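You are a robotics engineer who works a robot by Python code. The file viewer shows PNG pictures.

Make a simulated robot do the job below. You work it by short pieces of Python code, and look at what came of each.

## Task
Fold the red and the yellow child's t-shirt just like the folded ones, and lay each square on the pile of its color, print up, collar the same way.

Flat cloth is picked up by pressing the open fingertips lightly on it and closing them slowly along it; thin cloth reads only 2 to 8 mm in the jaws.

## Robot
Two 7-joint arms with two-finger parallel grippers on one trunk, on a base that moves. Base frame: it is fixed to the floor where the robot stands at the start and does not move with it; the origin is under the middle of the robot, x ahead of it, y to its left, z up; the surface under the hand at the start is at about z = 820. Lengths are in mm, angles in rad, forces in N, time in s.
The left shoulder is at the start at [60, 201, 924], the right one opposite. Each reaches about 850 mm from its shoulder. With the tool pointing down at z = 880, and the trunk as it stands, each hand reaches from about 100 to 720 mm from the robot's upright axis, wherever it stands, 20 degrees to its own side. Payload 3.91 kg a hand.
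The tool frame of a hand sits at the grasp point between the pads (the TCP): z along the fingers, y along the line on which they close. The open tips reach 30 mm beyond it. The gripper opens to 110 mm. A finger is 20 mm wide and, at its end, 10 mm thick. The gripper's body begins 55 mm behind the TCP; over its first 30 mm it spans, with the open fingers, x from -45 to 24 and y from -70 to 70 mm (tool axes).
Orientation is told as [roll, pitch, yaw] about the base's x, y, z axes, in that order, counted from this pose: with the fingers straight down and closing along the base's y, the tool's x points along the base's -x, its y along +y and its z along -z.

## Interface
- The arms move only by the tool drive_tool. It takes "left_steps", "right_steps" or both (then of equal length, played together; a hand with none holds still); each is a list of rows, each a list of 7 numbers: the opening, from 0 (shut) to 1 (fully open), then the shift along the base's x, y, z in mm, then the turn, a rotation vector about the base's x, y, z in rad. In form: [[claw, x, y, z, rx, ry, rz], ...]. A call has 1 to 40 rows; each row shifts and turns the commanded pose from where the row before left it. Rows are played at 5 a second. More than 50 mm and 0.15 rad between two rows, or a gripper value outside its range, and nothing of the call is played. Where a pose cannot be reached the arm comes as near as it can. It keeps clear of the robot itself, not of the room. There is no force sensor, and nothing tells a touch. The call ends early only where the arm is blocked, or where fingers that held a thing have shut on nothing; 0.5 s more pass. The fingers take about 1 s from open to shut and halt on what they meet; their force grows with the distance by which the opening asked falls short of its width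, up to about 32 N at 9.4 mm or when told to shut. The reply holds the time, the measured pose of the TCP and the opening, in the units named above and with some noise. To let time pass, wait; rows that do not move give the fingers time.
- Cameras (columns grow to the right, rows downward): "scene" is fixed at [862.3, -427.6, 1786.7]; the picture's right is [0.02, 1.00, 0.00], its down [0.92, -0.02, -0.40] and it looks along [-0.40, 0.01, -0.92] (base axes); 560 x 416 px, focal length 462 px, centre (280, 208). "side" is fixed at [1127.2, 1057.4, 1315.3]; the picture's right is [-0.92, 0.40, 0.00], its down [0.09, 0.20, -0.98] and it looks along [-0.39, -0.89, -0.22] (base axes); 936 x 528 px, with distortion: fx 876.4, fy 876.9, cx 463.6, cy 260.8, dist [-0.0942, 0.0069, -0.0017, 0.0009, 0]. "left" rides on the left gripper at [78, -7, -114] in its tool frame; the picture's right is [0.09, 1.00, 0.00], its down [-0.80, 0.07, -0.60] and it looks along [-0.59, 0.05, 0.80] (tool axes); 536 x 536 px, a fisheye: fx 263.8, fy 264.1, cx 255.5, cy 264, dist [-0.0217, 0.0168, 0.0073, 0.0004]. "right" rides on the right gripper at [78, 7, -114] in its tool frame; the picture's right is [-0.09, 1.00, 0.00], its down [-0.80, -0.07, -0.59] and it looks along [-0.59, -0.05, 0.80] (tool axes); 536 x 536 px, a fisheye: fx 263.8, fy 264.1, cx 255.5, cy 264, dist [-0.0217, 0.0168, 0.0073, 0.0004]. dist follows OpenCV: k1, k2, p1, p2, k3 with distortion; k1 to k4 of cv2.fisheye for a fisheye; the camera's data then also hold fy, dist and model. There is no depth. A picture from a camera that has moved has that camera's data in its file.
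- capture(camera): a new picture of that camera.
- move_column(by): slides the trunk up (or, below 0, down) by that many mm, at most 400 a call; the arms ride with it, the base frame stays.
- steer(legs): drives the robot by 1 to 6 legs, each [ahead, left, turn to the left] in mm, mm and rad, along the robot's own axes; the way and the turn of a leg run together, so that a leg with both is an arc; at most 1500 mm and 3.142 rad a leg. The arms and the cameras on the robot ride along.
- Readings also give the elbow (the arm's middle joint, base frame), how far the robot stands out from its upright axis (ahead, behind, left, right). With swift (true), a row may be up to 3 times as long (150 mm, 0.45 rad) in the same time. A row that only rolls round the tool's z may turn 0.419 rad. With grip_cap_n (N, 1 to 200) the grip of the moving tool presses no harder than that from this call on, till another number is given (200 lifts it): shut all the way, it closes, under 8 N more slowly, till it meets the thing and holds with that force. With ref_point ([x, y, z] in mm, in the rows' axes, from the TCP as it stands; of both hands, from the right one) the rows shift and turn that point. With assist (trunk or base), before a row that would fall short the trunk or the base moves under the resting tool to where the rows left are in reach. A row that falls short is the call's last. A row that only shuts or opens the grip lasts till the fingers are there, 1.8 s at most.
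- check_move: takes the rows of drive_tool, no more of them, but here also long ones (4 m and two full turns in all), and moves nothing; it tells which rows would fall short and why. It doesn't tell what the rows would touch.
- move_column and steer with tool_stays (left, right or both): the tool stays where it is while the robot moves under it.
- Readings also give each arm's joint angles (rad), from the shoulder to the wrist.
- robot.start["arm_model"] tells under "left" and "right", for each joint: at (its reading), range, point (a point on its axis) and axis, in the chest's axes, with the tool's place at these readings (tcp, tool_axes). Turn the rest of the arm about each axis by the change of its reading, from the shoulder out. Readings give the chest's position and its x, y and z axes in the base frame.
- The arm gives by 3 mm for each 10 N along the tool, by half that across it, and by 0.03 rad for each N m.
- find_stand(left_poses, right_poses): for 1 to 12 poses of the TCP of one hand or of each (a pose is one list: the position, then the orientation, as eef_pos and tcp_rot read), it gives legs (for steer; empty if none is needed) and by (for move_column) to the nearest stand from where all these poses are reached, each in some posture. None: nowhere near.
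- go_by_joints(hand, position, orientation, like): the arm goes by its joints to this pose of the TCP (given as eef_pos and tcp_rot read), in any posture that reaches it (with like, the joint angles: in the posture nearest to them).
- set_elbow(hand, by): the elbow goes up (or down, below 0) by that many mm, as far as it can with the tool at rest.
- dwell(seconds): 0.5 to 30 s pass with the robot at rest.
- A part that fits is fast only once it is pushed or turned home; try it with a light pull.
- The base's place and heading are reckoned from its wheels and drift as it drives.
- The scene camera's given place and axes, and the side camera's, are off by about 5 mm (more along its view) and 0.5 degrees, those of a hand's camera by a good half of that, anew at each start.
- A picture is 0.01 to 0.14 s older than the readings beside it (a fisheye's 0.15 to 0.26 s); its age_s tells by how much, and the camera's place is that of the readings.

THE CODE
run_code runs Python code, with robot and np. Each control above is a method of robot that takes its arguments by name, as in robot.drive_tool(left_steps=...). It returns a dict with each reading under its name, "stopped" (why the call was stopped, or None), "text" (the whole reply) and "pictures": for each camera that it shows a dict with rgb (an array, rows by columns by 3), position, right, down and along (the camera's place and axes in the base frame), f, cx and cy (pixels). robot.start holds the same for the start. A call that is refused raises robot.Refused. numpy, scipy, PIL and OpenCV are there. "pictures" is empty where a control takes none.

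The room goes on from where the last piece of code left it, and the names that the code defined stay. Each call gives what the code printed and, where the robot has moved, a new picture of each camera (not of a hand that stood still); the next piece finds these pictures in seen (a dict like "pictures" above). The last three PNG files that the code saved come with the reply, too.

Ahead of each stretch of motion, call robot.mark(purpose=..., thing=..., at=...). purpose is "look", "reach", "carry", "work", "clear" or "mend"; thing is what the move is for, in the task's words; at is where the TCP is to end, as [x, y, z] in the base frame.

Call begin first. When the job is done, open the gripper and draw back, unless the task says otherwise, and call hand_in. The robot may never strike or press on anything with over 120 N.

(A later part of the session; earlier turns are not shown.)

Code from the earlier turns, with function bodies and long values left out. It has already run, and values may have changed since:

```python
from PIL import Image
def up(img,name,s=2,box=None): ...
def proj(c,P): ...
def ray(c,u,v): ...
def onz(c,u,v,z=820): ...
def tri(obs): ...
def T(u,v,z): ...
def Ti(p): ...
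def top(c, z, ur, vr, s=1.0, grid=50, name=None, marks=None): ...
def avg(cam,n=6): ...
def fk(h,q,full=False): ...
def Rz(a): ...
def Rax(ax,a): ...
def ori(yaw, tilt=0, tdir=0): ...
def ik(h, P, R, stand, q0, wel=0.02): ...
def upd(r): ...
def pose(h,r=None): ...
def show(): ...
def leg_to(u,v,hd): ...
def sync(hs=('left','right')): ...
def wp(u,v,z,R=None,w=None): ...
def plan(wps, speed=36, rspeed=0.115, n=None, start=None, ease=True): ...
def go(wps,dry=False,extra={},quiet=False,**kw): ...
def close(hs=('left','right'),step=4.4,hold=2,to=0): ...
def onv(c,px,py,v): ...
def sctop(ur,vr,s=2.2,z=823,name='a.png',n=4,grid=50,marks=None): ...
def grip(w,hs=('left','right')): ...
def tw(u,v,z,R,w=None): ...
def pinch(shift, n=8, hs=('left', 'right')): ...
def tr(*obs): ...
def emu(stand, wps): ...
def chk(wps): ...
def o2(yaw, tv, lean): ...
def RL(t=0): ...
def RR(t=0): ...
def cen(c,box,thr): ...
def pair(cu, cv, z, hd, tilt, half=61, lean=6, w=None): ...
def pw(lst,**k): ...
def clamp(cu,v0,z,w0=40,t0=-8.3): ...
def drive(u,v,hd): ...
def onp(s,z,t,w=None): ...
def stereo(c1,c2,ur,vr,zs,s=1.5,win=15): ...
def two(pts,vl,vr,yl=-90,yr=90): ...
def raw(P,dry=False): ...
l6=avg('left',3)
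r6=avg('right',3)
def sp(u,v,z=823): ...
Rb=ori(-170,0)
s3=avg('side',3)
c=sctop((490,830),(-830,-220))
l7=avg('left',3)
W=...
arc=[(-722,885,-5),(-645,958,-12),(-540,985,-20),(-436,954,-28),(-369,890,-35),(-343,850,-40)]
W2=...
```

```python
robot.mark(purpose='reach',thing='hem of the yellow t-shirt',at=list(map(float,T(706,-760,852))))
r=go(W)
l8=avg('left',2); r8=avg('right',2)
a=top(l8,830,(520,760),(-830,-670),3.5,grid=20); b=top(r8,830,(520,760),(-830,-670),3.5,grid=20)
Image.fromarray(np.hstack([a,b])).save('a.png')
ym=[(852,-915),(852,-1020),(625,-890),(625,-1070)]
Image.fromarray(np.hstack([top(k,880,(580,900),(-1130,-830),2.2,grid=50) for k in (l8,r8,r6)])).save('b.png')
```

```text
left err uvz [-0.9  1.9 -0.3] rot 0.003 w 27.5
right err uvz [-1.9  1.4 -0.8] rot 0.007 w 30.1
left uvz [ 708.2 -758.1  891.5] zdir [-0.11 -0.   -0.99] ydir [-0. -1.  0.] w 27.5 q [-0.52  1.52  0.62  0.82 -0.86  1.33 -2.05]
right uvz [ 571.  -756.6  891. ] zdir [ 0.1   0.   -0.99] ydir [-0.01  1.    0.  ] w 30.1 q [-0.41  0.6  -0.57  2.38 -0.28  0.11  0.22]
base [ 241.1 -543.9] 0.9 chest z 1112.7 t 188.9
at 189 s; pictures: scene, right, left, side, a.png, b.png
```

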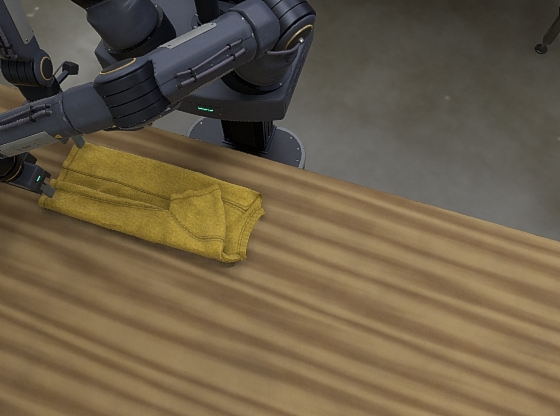

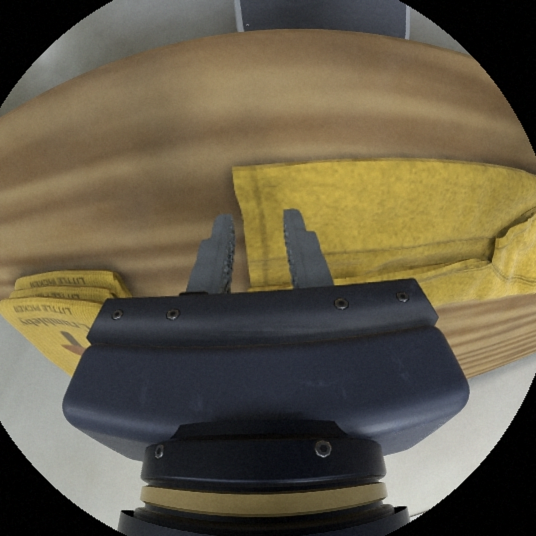

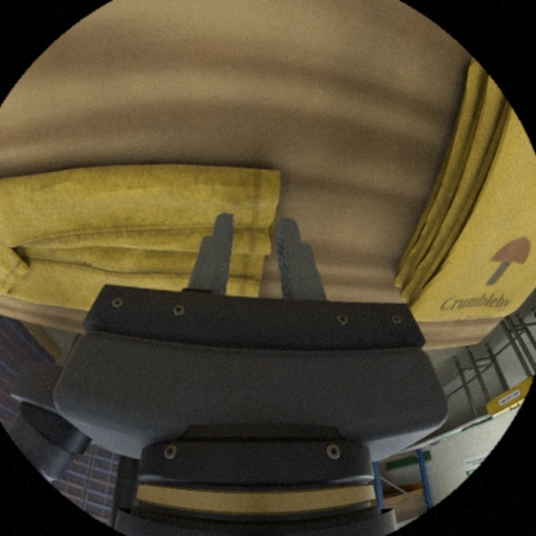

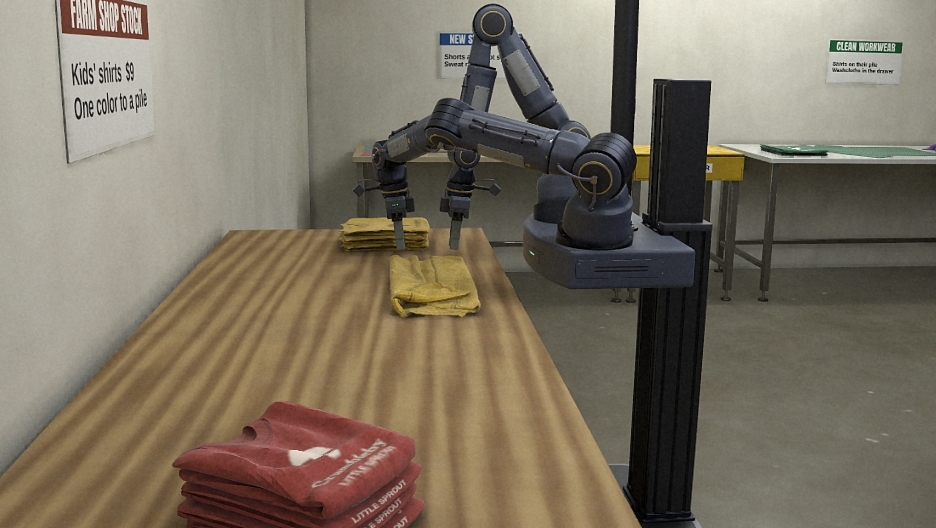

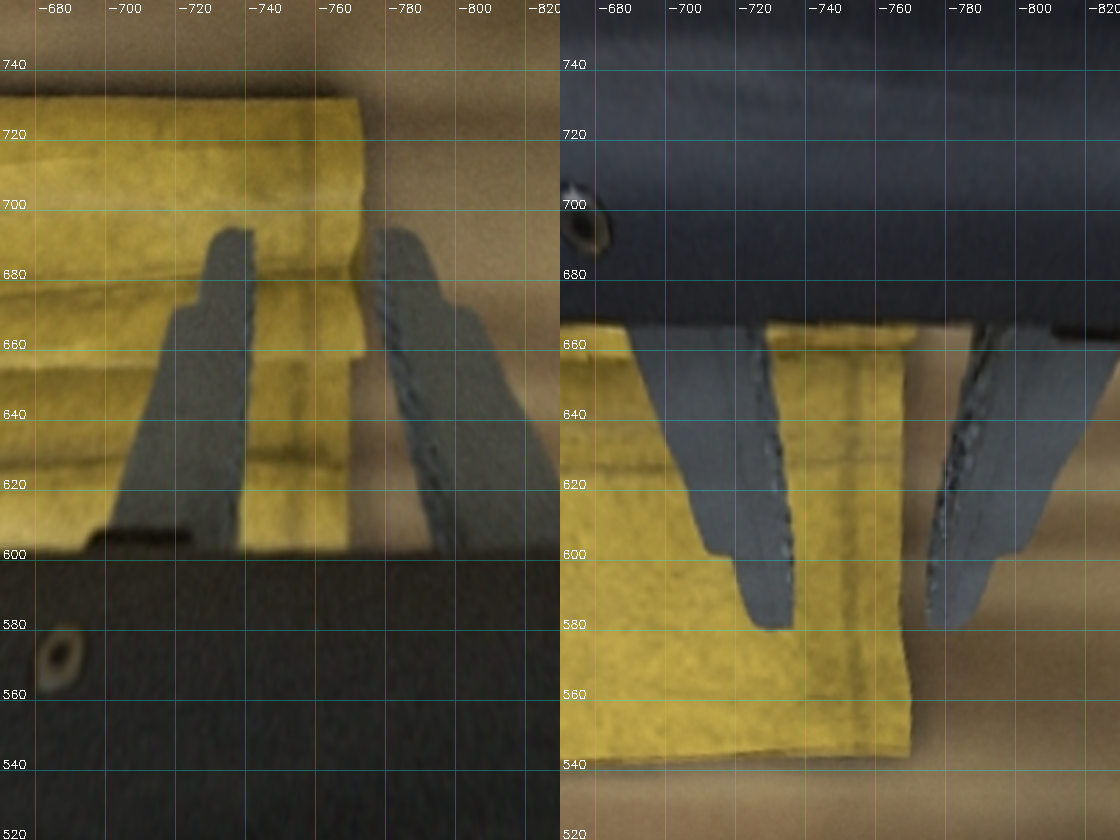

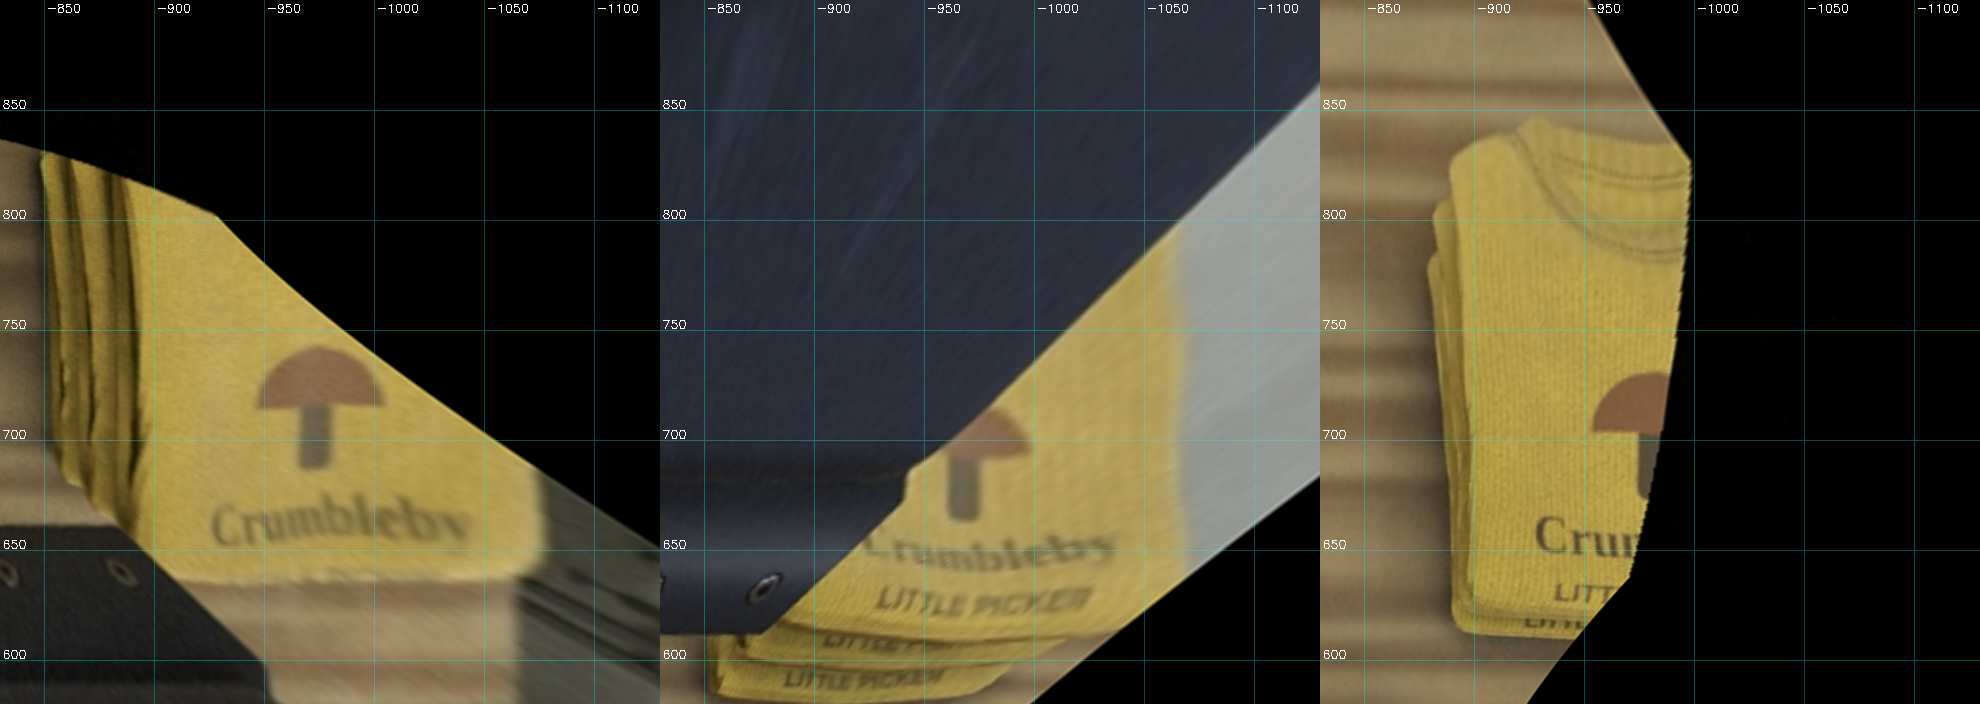

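```python
r=go({'left':[tw(707,-754.5,822,RL(),28)],'right':[tw(575,-748.5,822,RR(),30)]},n=6,quiet=True)
robot.mark(purpose='work',thing='hem of the yellow t-shirt',at=list(map(float,T(707,-325,872))))
r=pinch({'left':T(0,11,0),'right':T(0,11,0)},n=7)
l3=avg('left',2); r3=avg('right',2)
up(np.hstack([l3['rgb'][130:330,130:390],r3['rgb'][130:330,130:390]]),'b.png',3.2)
c=sctop((490,830),(-830,-220))
```

```text
left err uvz [-1.3  0.5  3.3] rot 0.005 w 27.5
right err uvz [-2.3  1.7  2.8] rot 0.004 w 29.4
left uvz [ 708.8 -742.8  854.9] zdir [-0.1  -0.01 -0.99] ydir [ 0.   -1.    0.01] w 0.0 q [-0.46  1.56  0.62  0.88 -0.91  1.25 -2.04]
right uvz [ 570.2 -736.3  854.7] zdir [ 0.1  -0.01 -0.99] ydir [-0.    1.   -0.01] w 8.0 q [-0.42  0.79 -0.53  2.36 -0.23 -0.03  0.27]
base [ 241.1 -543.9] 0.9 chest z 1113.4 t 192.3
at 192 s; pictures: scene, right, left, side, b.png, a.png
```

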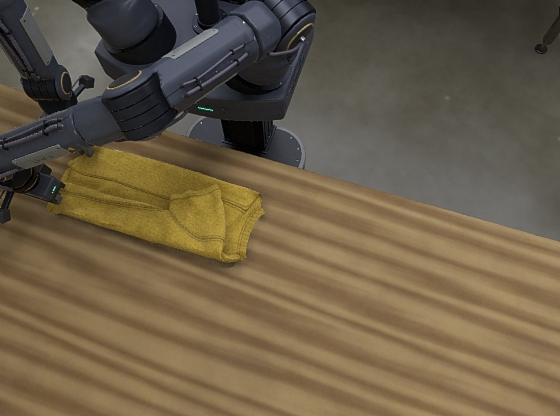

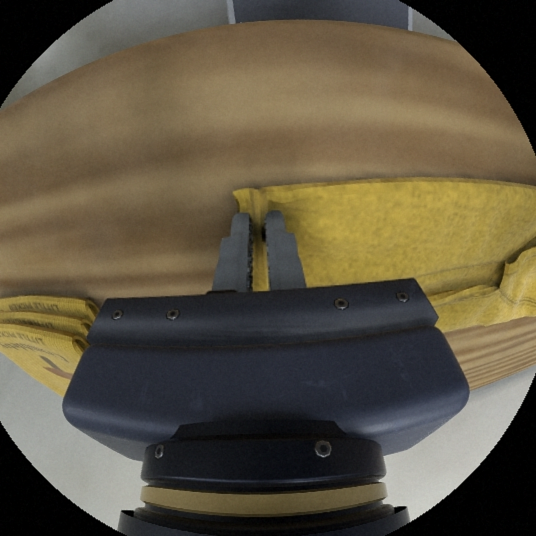

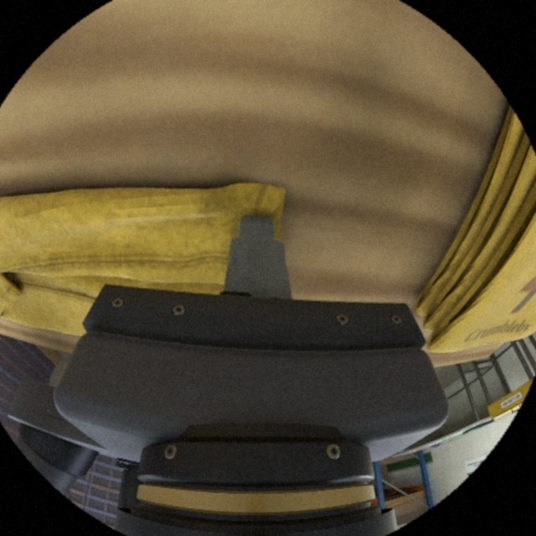

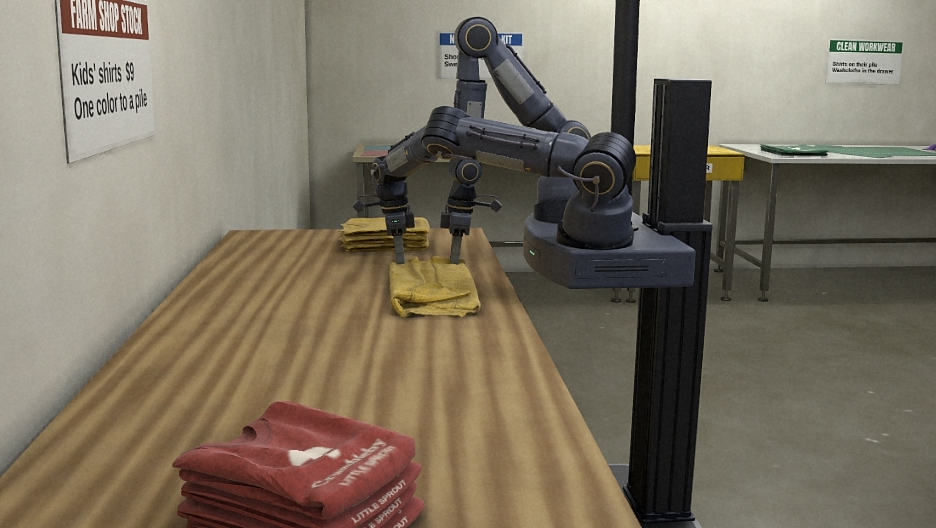

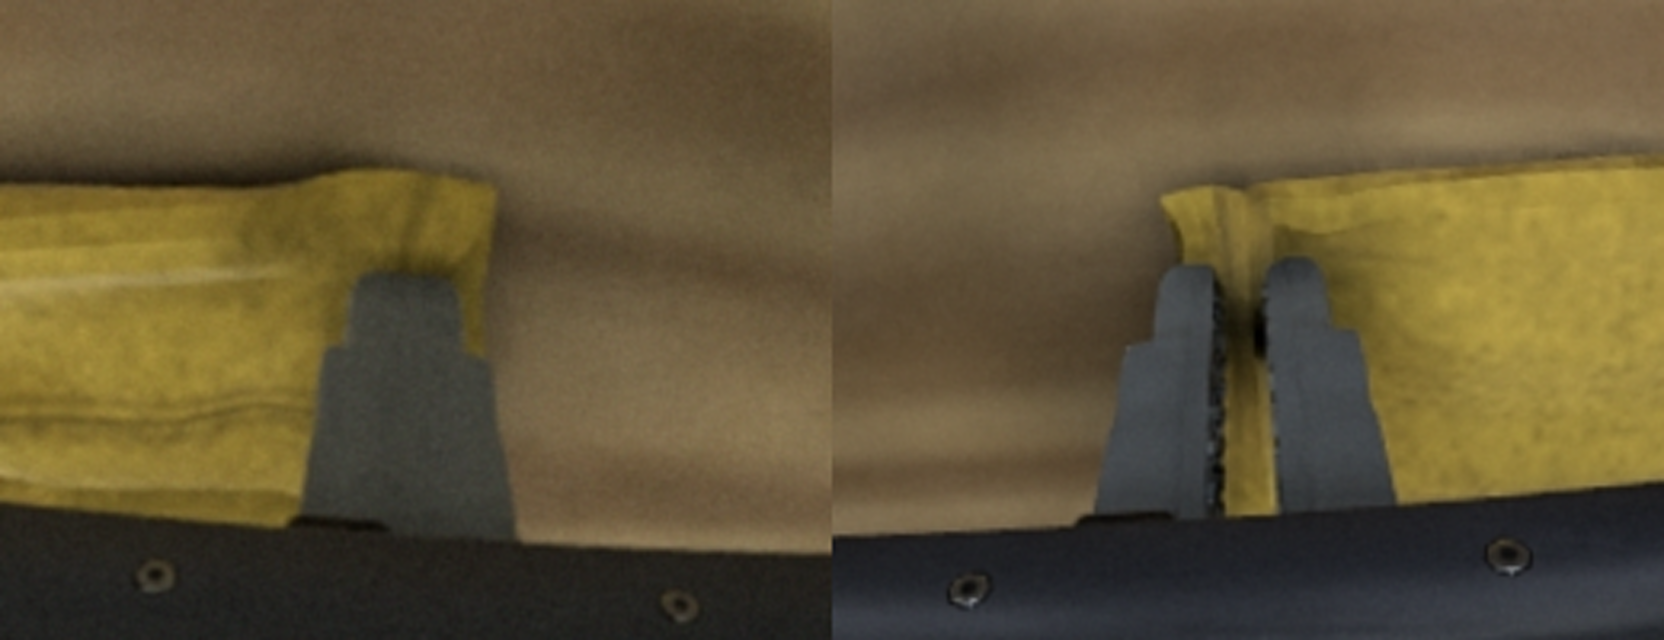

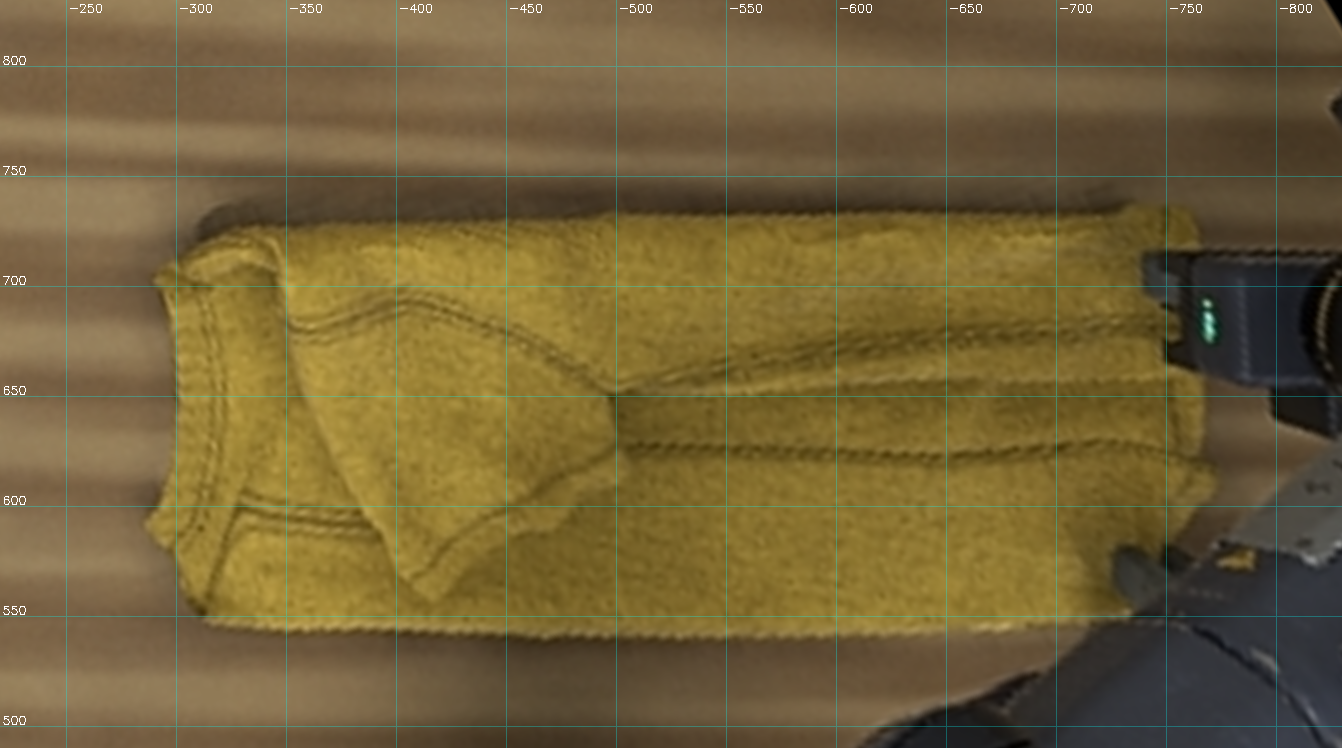

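```python
robot.mark(purpose='mend',thing='far hem corner of the yellow t-shirt',at=list(map(float,T(705,-745,852))))
r=go({'left':[tw(706,-744,836,RL(),0),tw(703,-745,845,RL(),40)]},n=5)
l8=avg('left',3)
top(l8,828,(620,760),(-800,-660),6,grid=10,name='a.png'); up(l8['rgb'],'b.png',5,(130,150,350,300))
```

```text
left err uvz [-1.3  1.5 -0. ] rot 0.003 w 40.0
left uvz [ 704.8 -743.5  874.8] zdir [-0.11  0.   -0.99] ydir [ 0. -1. -0.] w 40.0 q [-0.47  1.52  0.62  0.9  -0.9   1.28 -2.03]
right uvz [ 570.1 -736.   854.7] zdir [ 0.1  -0.01 -0.99] ydir [-0.    1.   -0.01] w 8.0 q [-0.42  0.79 -0.53  2.36 -0.23 -0.03  0.27]
base [ 241.1 -543.9] 0.9 chest z 1113.4 t 193.6
at 194 s; pictures: scene, left, side, a.png, b.png
```

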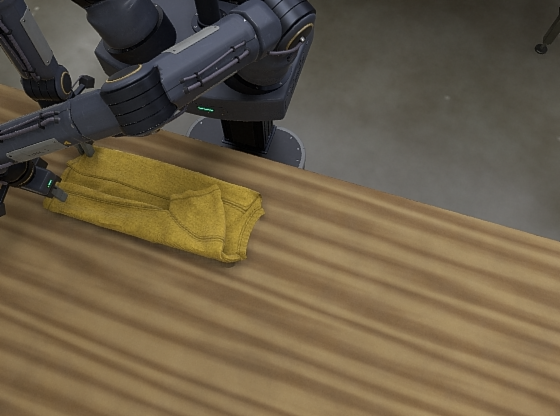

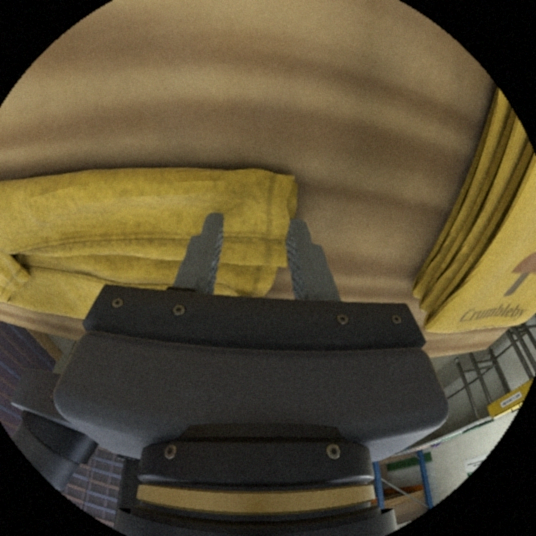

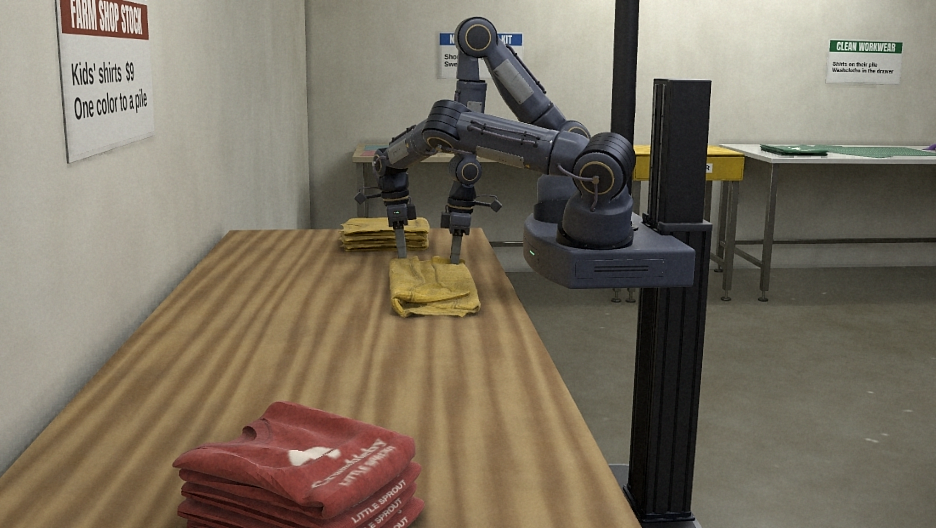

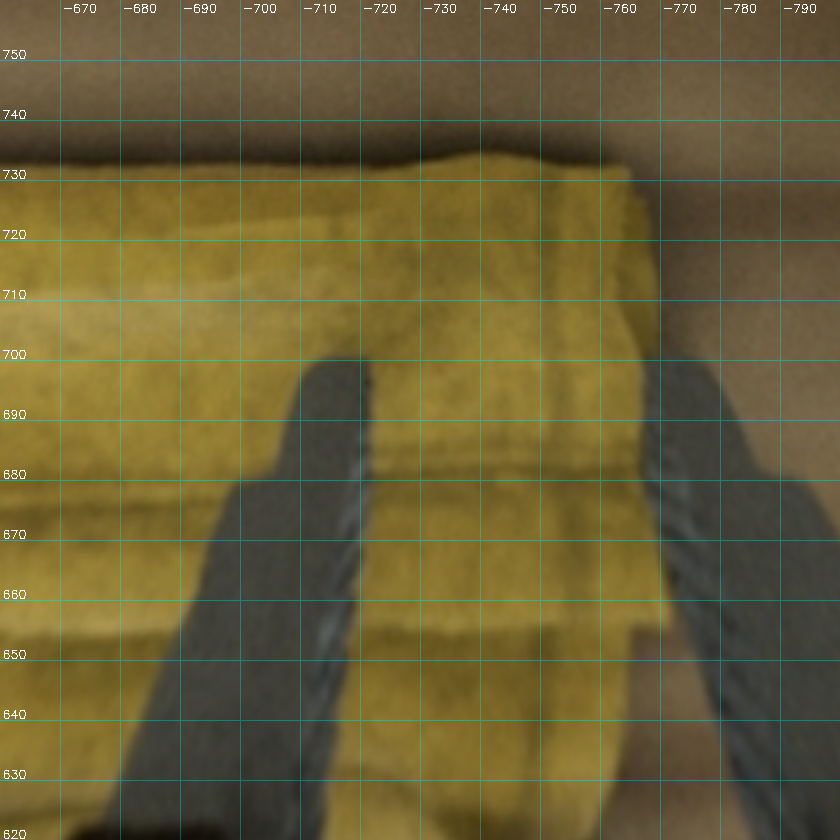

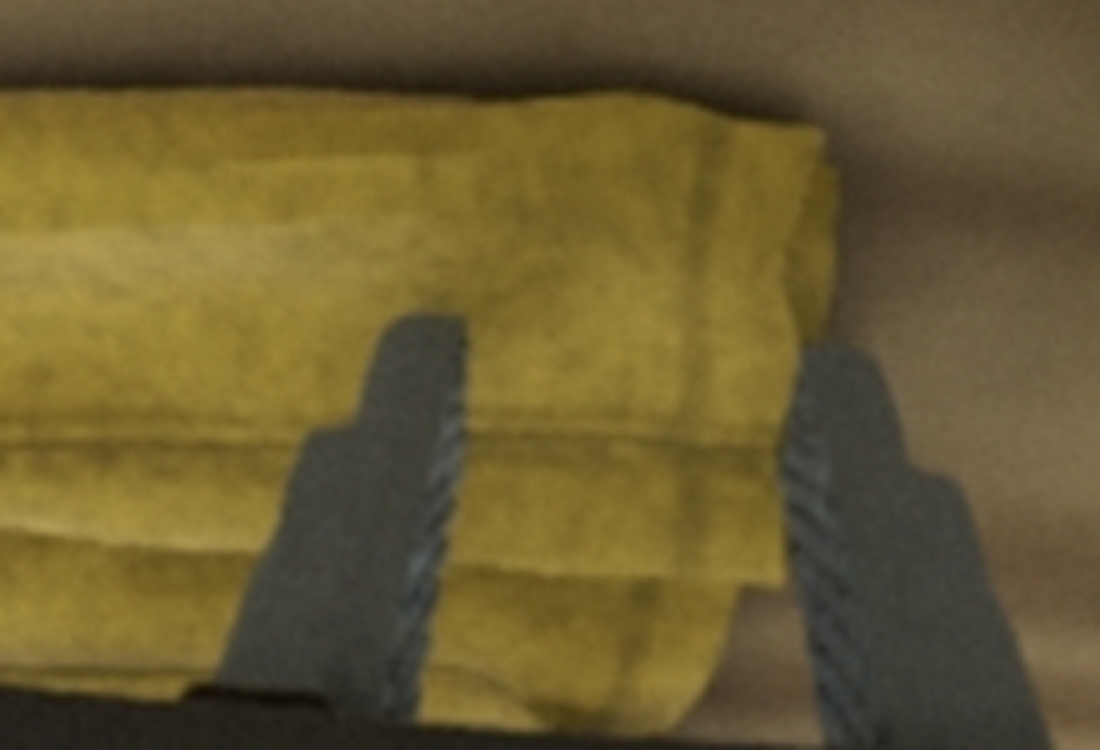

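```python
r=go({'left':[tw(703,-741,821,RL(),38)]},n=4,quiet=True)
r=pinch({'left':T(0,14,0)},n=9,hs=('left',))
l3=avg('left',2); up(l3['rgb'],'b.png',5,(130,150,350,300))
```

```text
left err uvz [-1.3  0.3  4.1] rot 0.002 w 38.1
left uvz [ 705.1 -727.3  854.7] zdir [-0.1   0.   -0.99] ydir [-0. -1. -0.] w 3.5 q [-0.43  1.52  0.6   0.97 -0.91  1.22 -2.02]
right uvz [ 570.  -736.   854.7] zdir [ 0.1  -0.01 -0.99] ydir [-0.    1.   -0.01] w 8.0 q [-0.42  0.79 -0.53  2.36 -0.23 -0.03  0.27]
base [ 241.1 -543.9] 0.9 chest z 1113.4 t 197.0
at 197 s; pictures: scene, left, side, b.png
```

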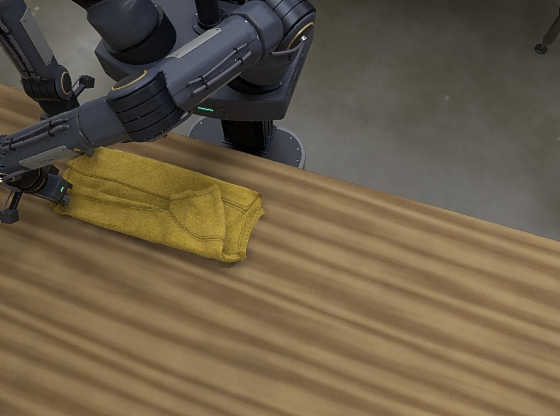

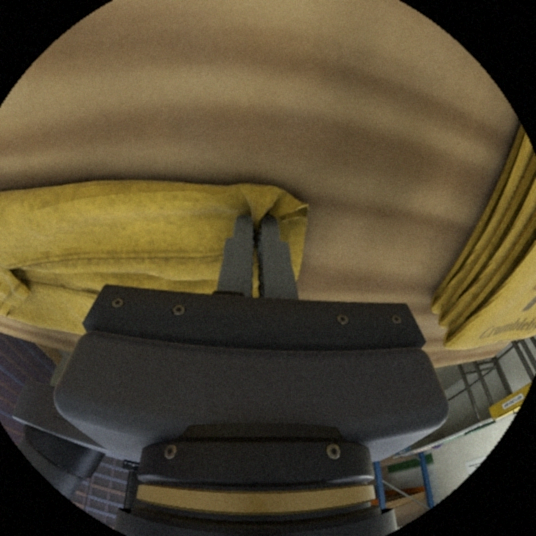

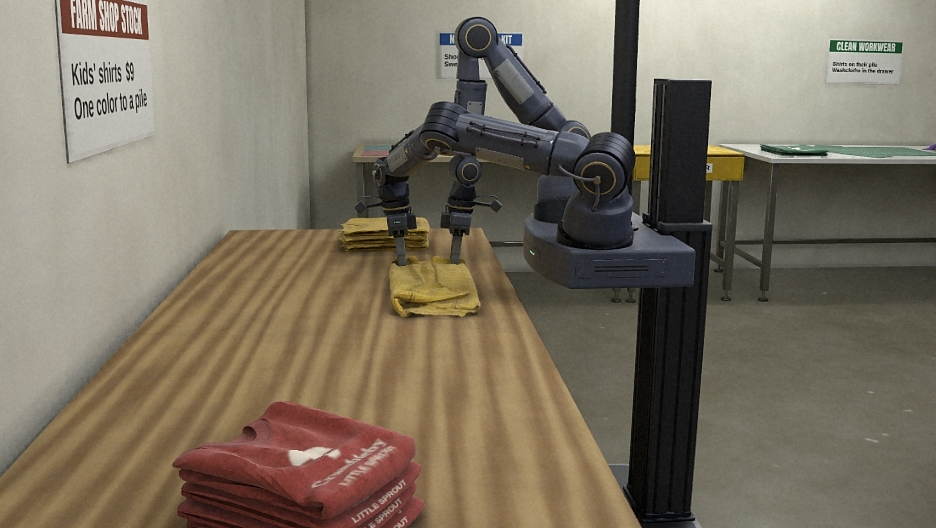

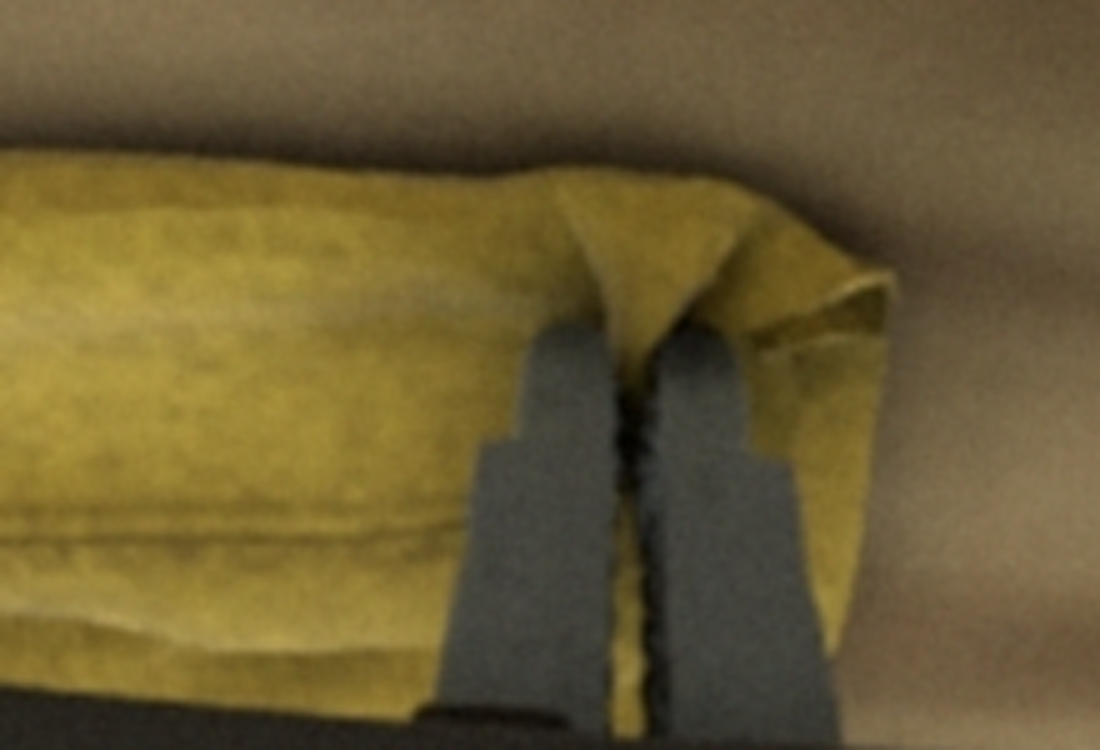

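```python
arcR=[(-712,882,-5),(-637,955,-12),(-535,982,-20),(-432,952,-28),(-366,890,-35),(-341,849,-40)]
arcL=[(-704,880,-5),(-633,949,-12),(-535,975,-20),(-437,947,-28),(-375,889,-35),(-351,851,-40)]
W={'left':[tw(u,v,z,RL(t)) for u,(v,z,t) in zip((705,707,708,708,707,706),arcL)],'right':[tw(u,v,z,RR(t)) for u,(v,z,t) in zip((575,575,574,574,574,574),arcR)]}
go(W,dry=True,speed=26)
robot.mark(purpose='work',thing='hem of the yellow t-shirt',at=list(map(float,W['left'][-1][0])))
r=go(W,speed=26)
c=sctop((490,830),(-700,-220))
l9=avg('left',2); r9=avg('right',2)
up(np.hstack([l9['rgb'][110:310,130:410],r9['rgb'][110:310,110:390]]),'b.png',3)
```

```text
23 rows: every row is in reach
left err uvz [-1.4  1.8 -1. ] rot 0.006 w 3.5
right err uvz [-2.1  1.7 -0.1] rot 0.005 w 7.4
left uvz [ 707.7 -330.   872.9] zdir [-0.1  -0.64 -0.77] ydir [ 0.   -0.77  0.64] w 3.5 q [ 0.99  1.24  1.08  1.58 -0.8   1.1  -2.94]
right uvz [ 568.8 -320.1  871.8] zdir [ 0.1  -0.64 -0.76] ydir [ 0.    0.77 -0.64] w 7.4 q [-1.29  1.74 -0.54  0.71  0.04  1.65  1.04]
base [ 241.1 -543.9] 0.9 chest z 1112.7 t 202.8
at 203 s; pictures: scene, right, left, side, a.png, b.png
```

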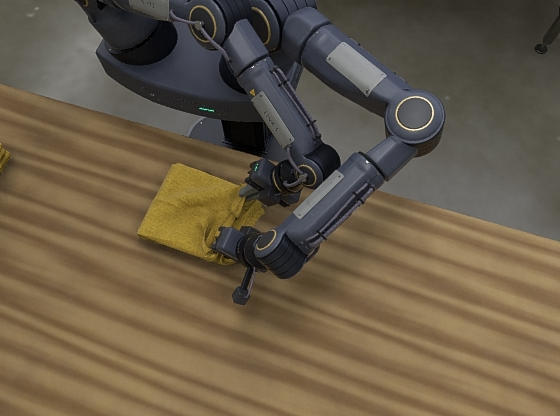

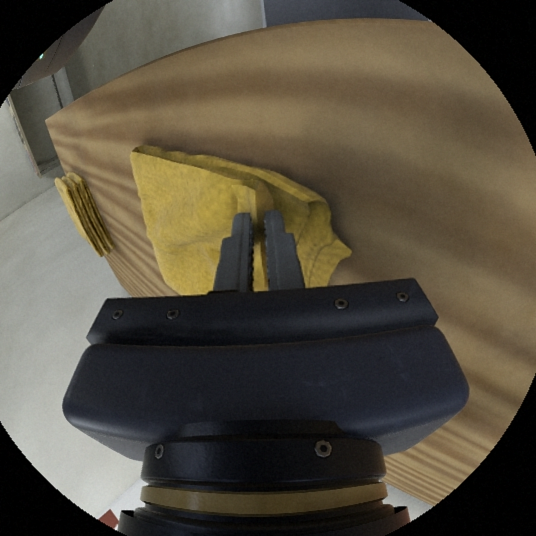

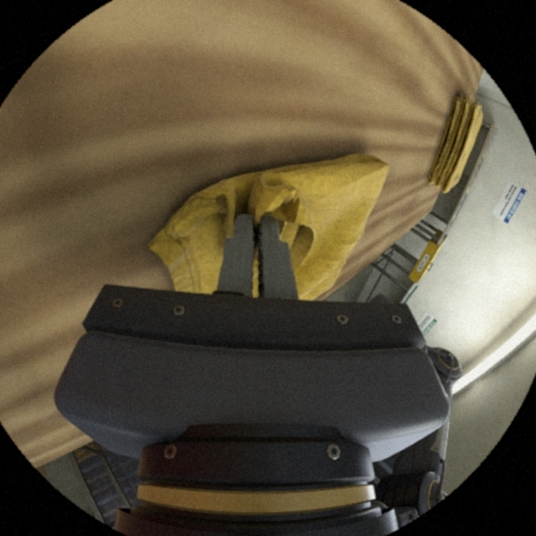

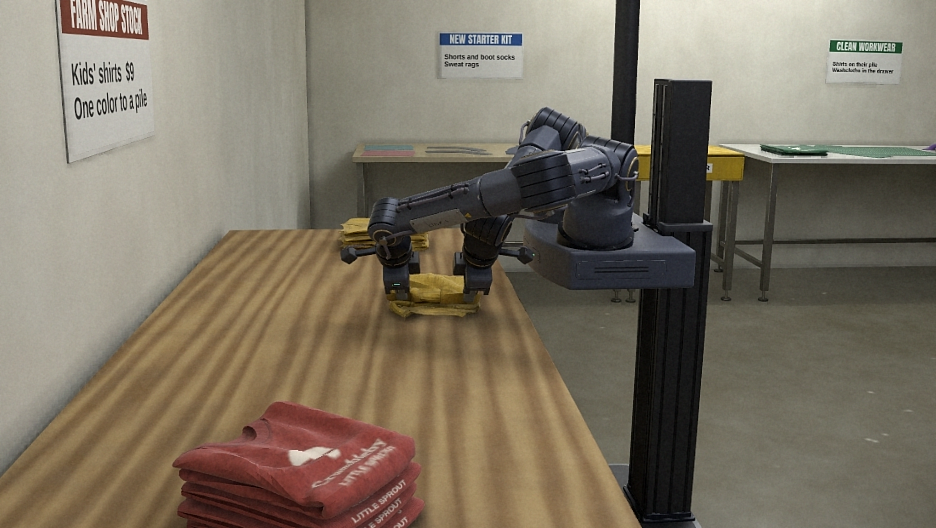

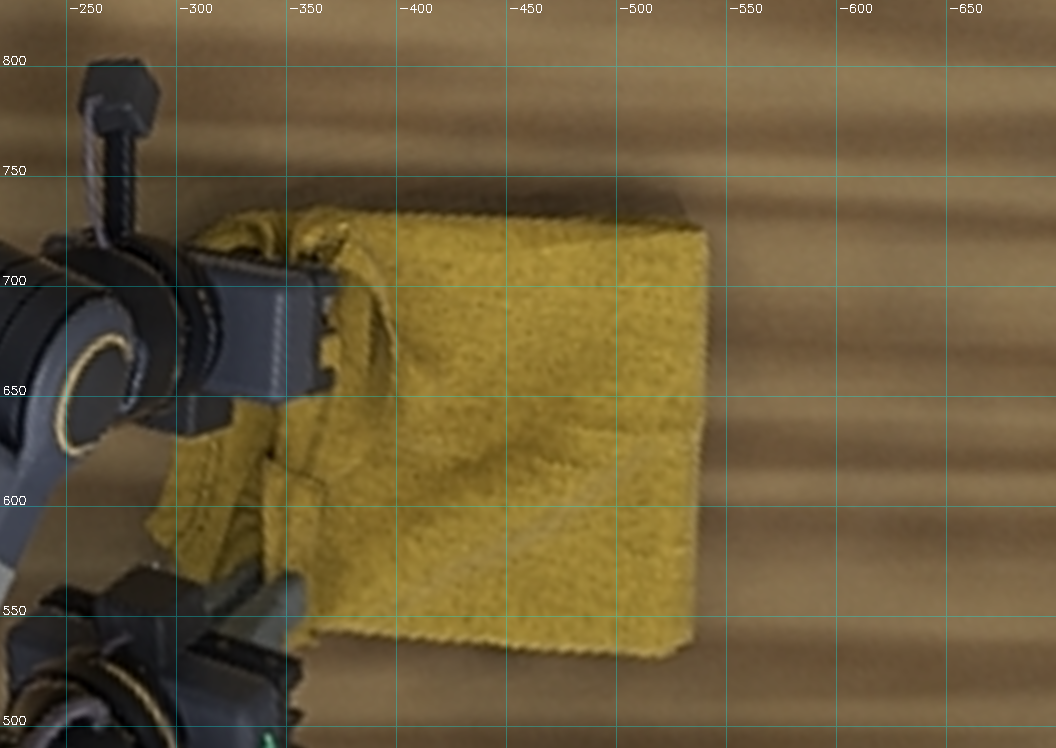

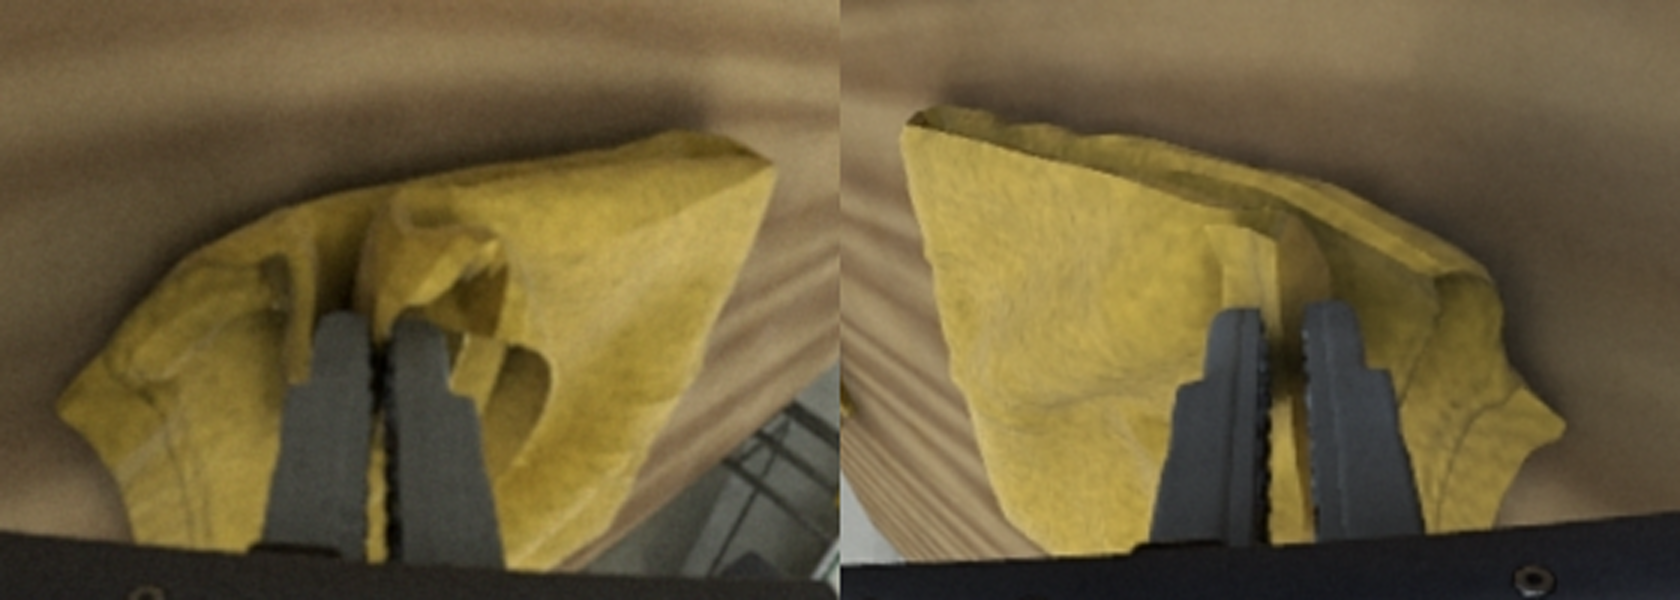

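```python
W={'left':[tw(706,-333,870,RL(-36),24),tw(706,-330,905,RL(-28),30),tw(705,-365,942,RL(-12),38)],'right':[tw(574,-326,868,RR(-35),24),tw(574,-325,905,RR(-27),30),tw(574,-365,942,RR(-12),38)]}
go(W,dry=True,speed=24)
robot.mark(purpose='clear',thing='yellow t-shirt',at=list(map(float,W['left'][-1][0])))
grip(22)
r=go(W,speed=24)
l9=avg('left',2); r9=avg('right',2); s9=avg('side',3)
a=top(l9,845,(510,760),(-560,-260),2.6,grid=20); b=top(r9,845,(510,760),(-560,-260),2.6,grid=20)
Image.fromarray(np.hstack([a,b])).save('b.png')
up(s9['rgb'],'c.png',10,(370,250,500,325))
up(np.hstack([l9['rgb'][110:310,130:410],r9['rgb'][110:310,110:390]]),'a.png',3)
```

```text
8 rows: every row is in reach
left err uvz [-1.4  2.8 -0.4] rot 0.005 w 38.1
right err uvz [-3.   2.3 -0.7] rot 0.004 w 38.4
left uvz [ 706.7 -356.   970.8] zdir [-0.1  -0.21 -0.97] ydir [ 0.   -0.98  0.21] w 38.1 q [ 0.66  0.89  1.    1.69 -0.9   1.23 -2.49]
right uvz [ 567.9 -356.5  970.5] zdir [ 0.1  -0.21 -0.97] ydir [ 0.    0.98 -0.21] w 38.4 q [-1.37  1.17 -0.53  1.41  0.13  1.08  0.92]
base [ 241.1 -543.9] 0.9 chest z 1113.8 t 205.9
at 206 s; pictures: scene, right, left, side, b.png, c.png, a.png
```

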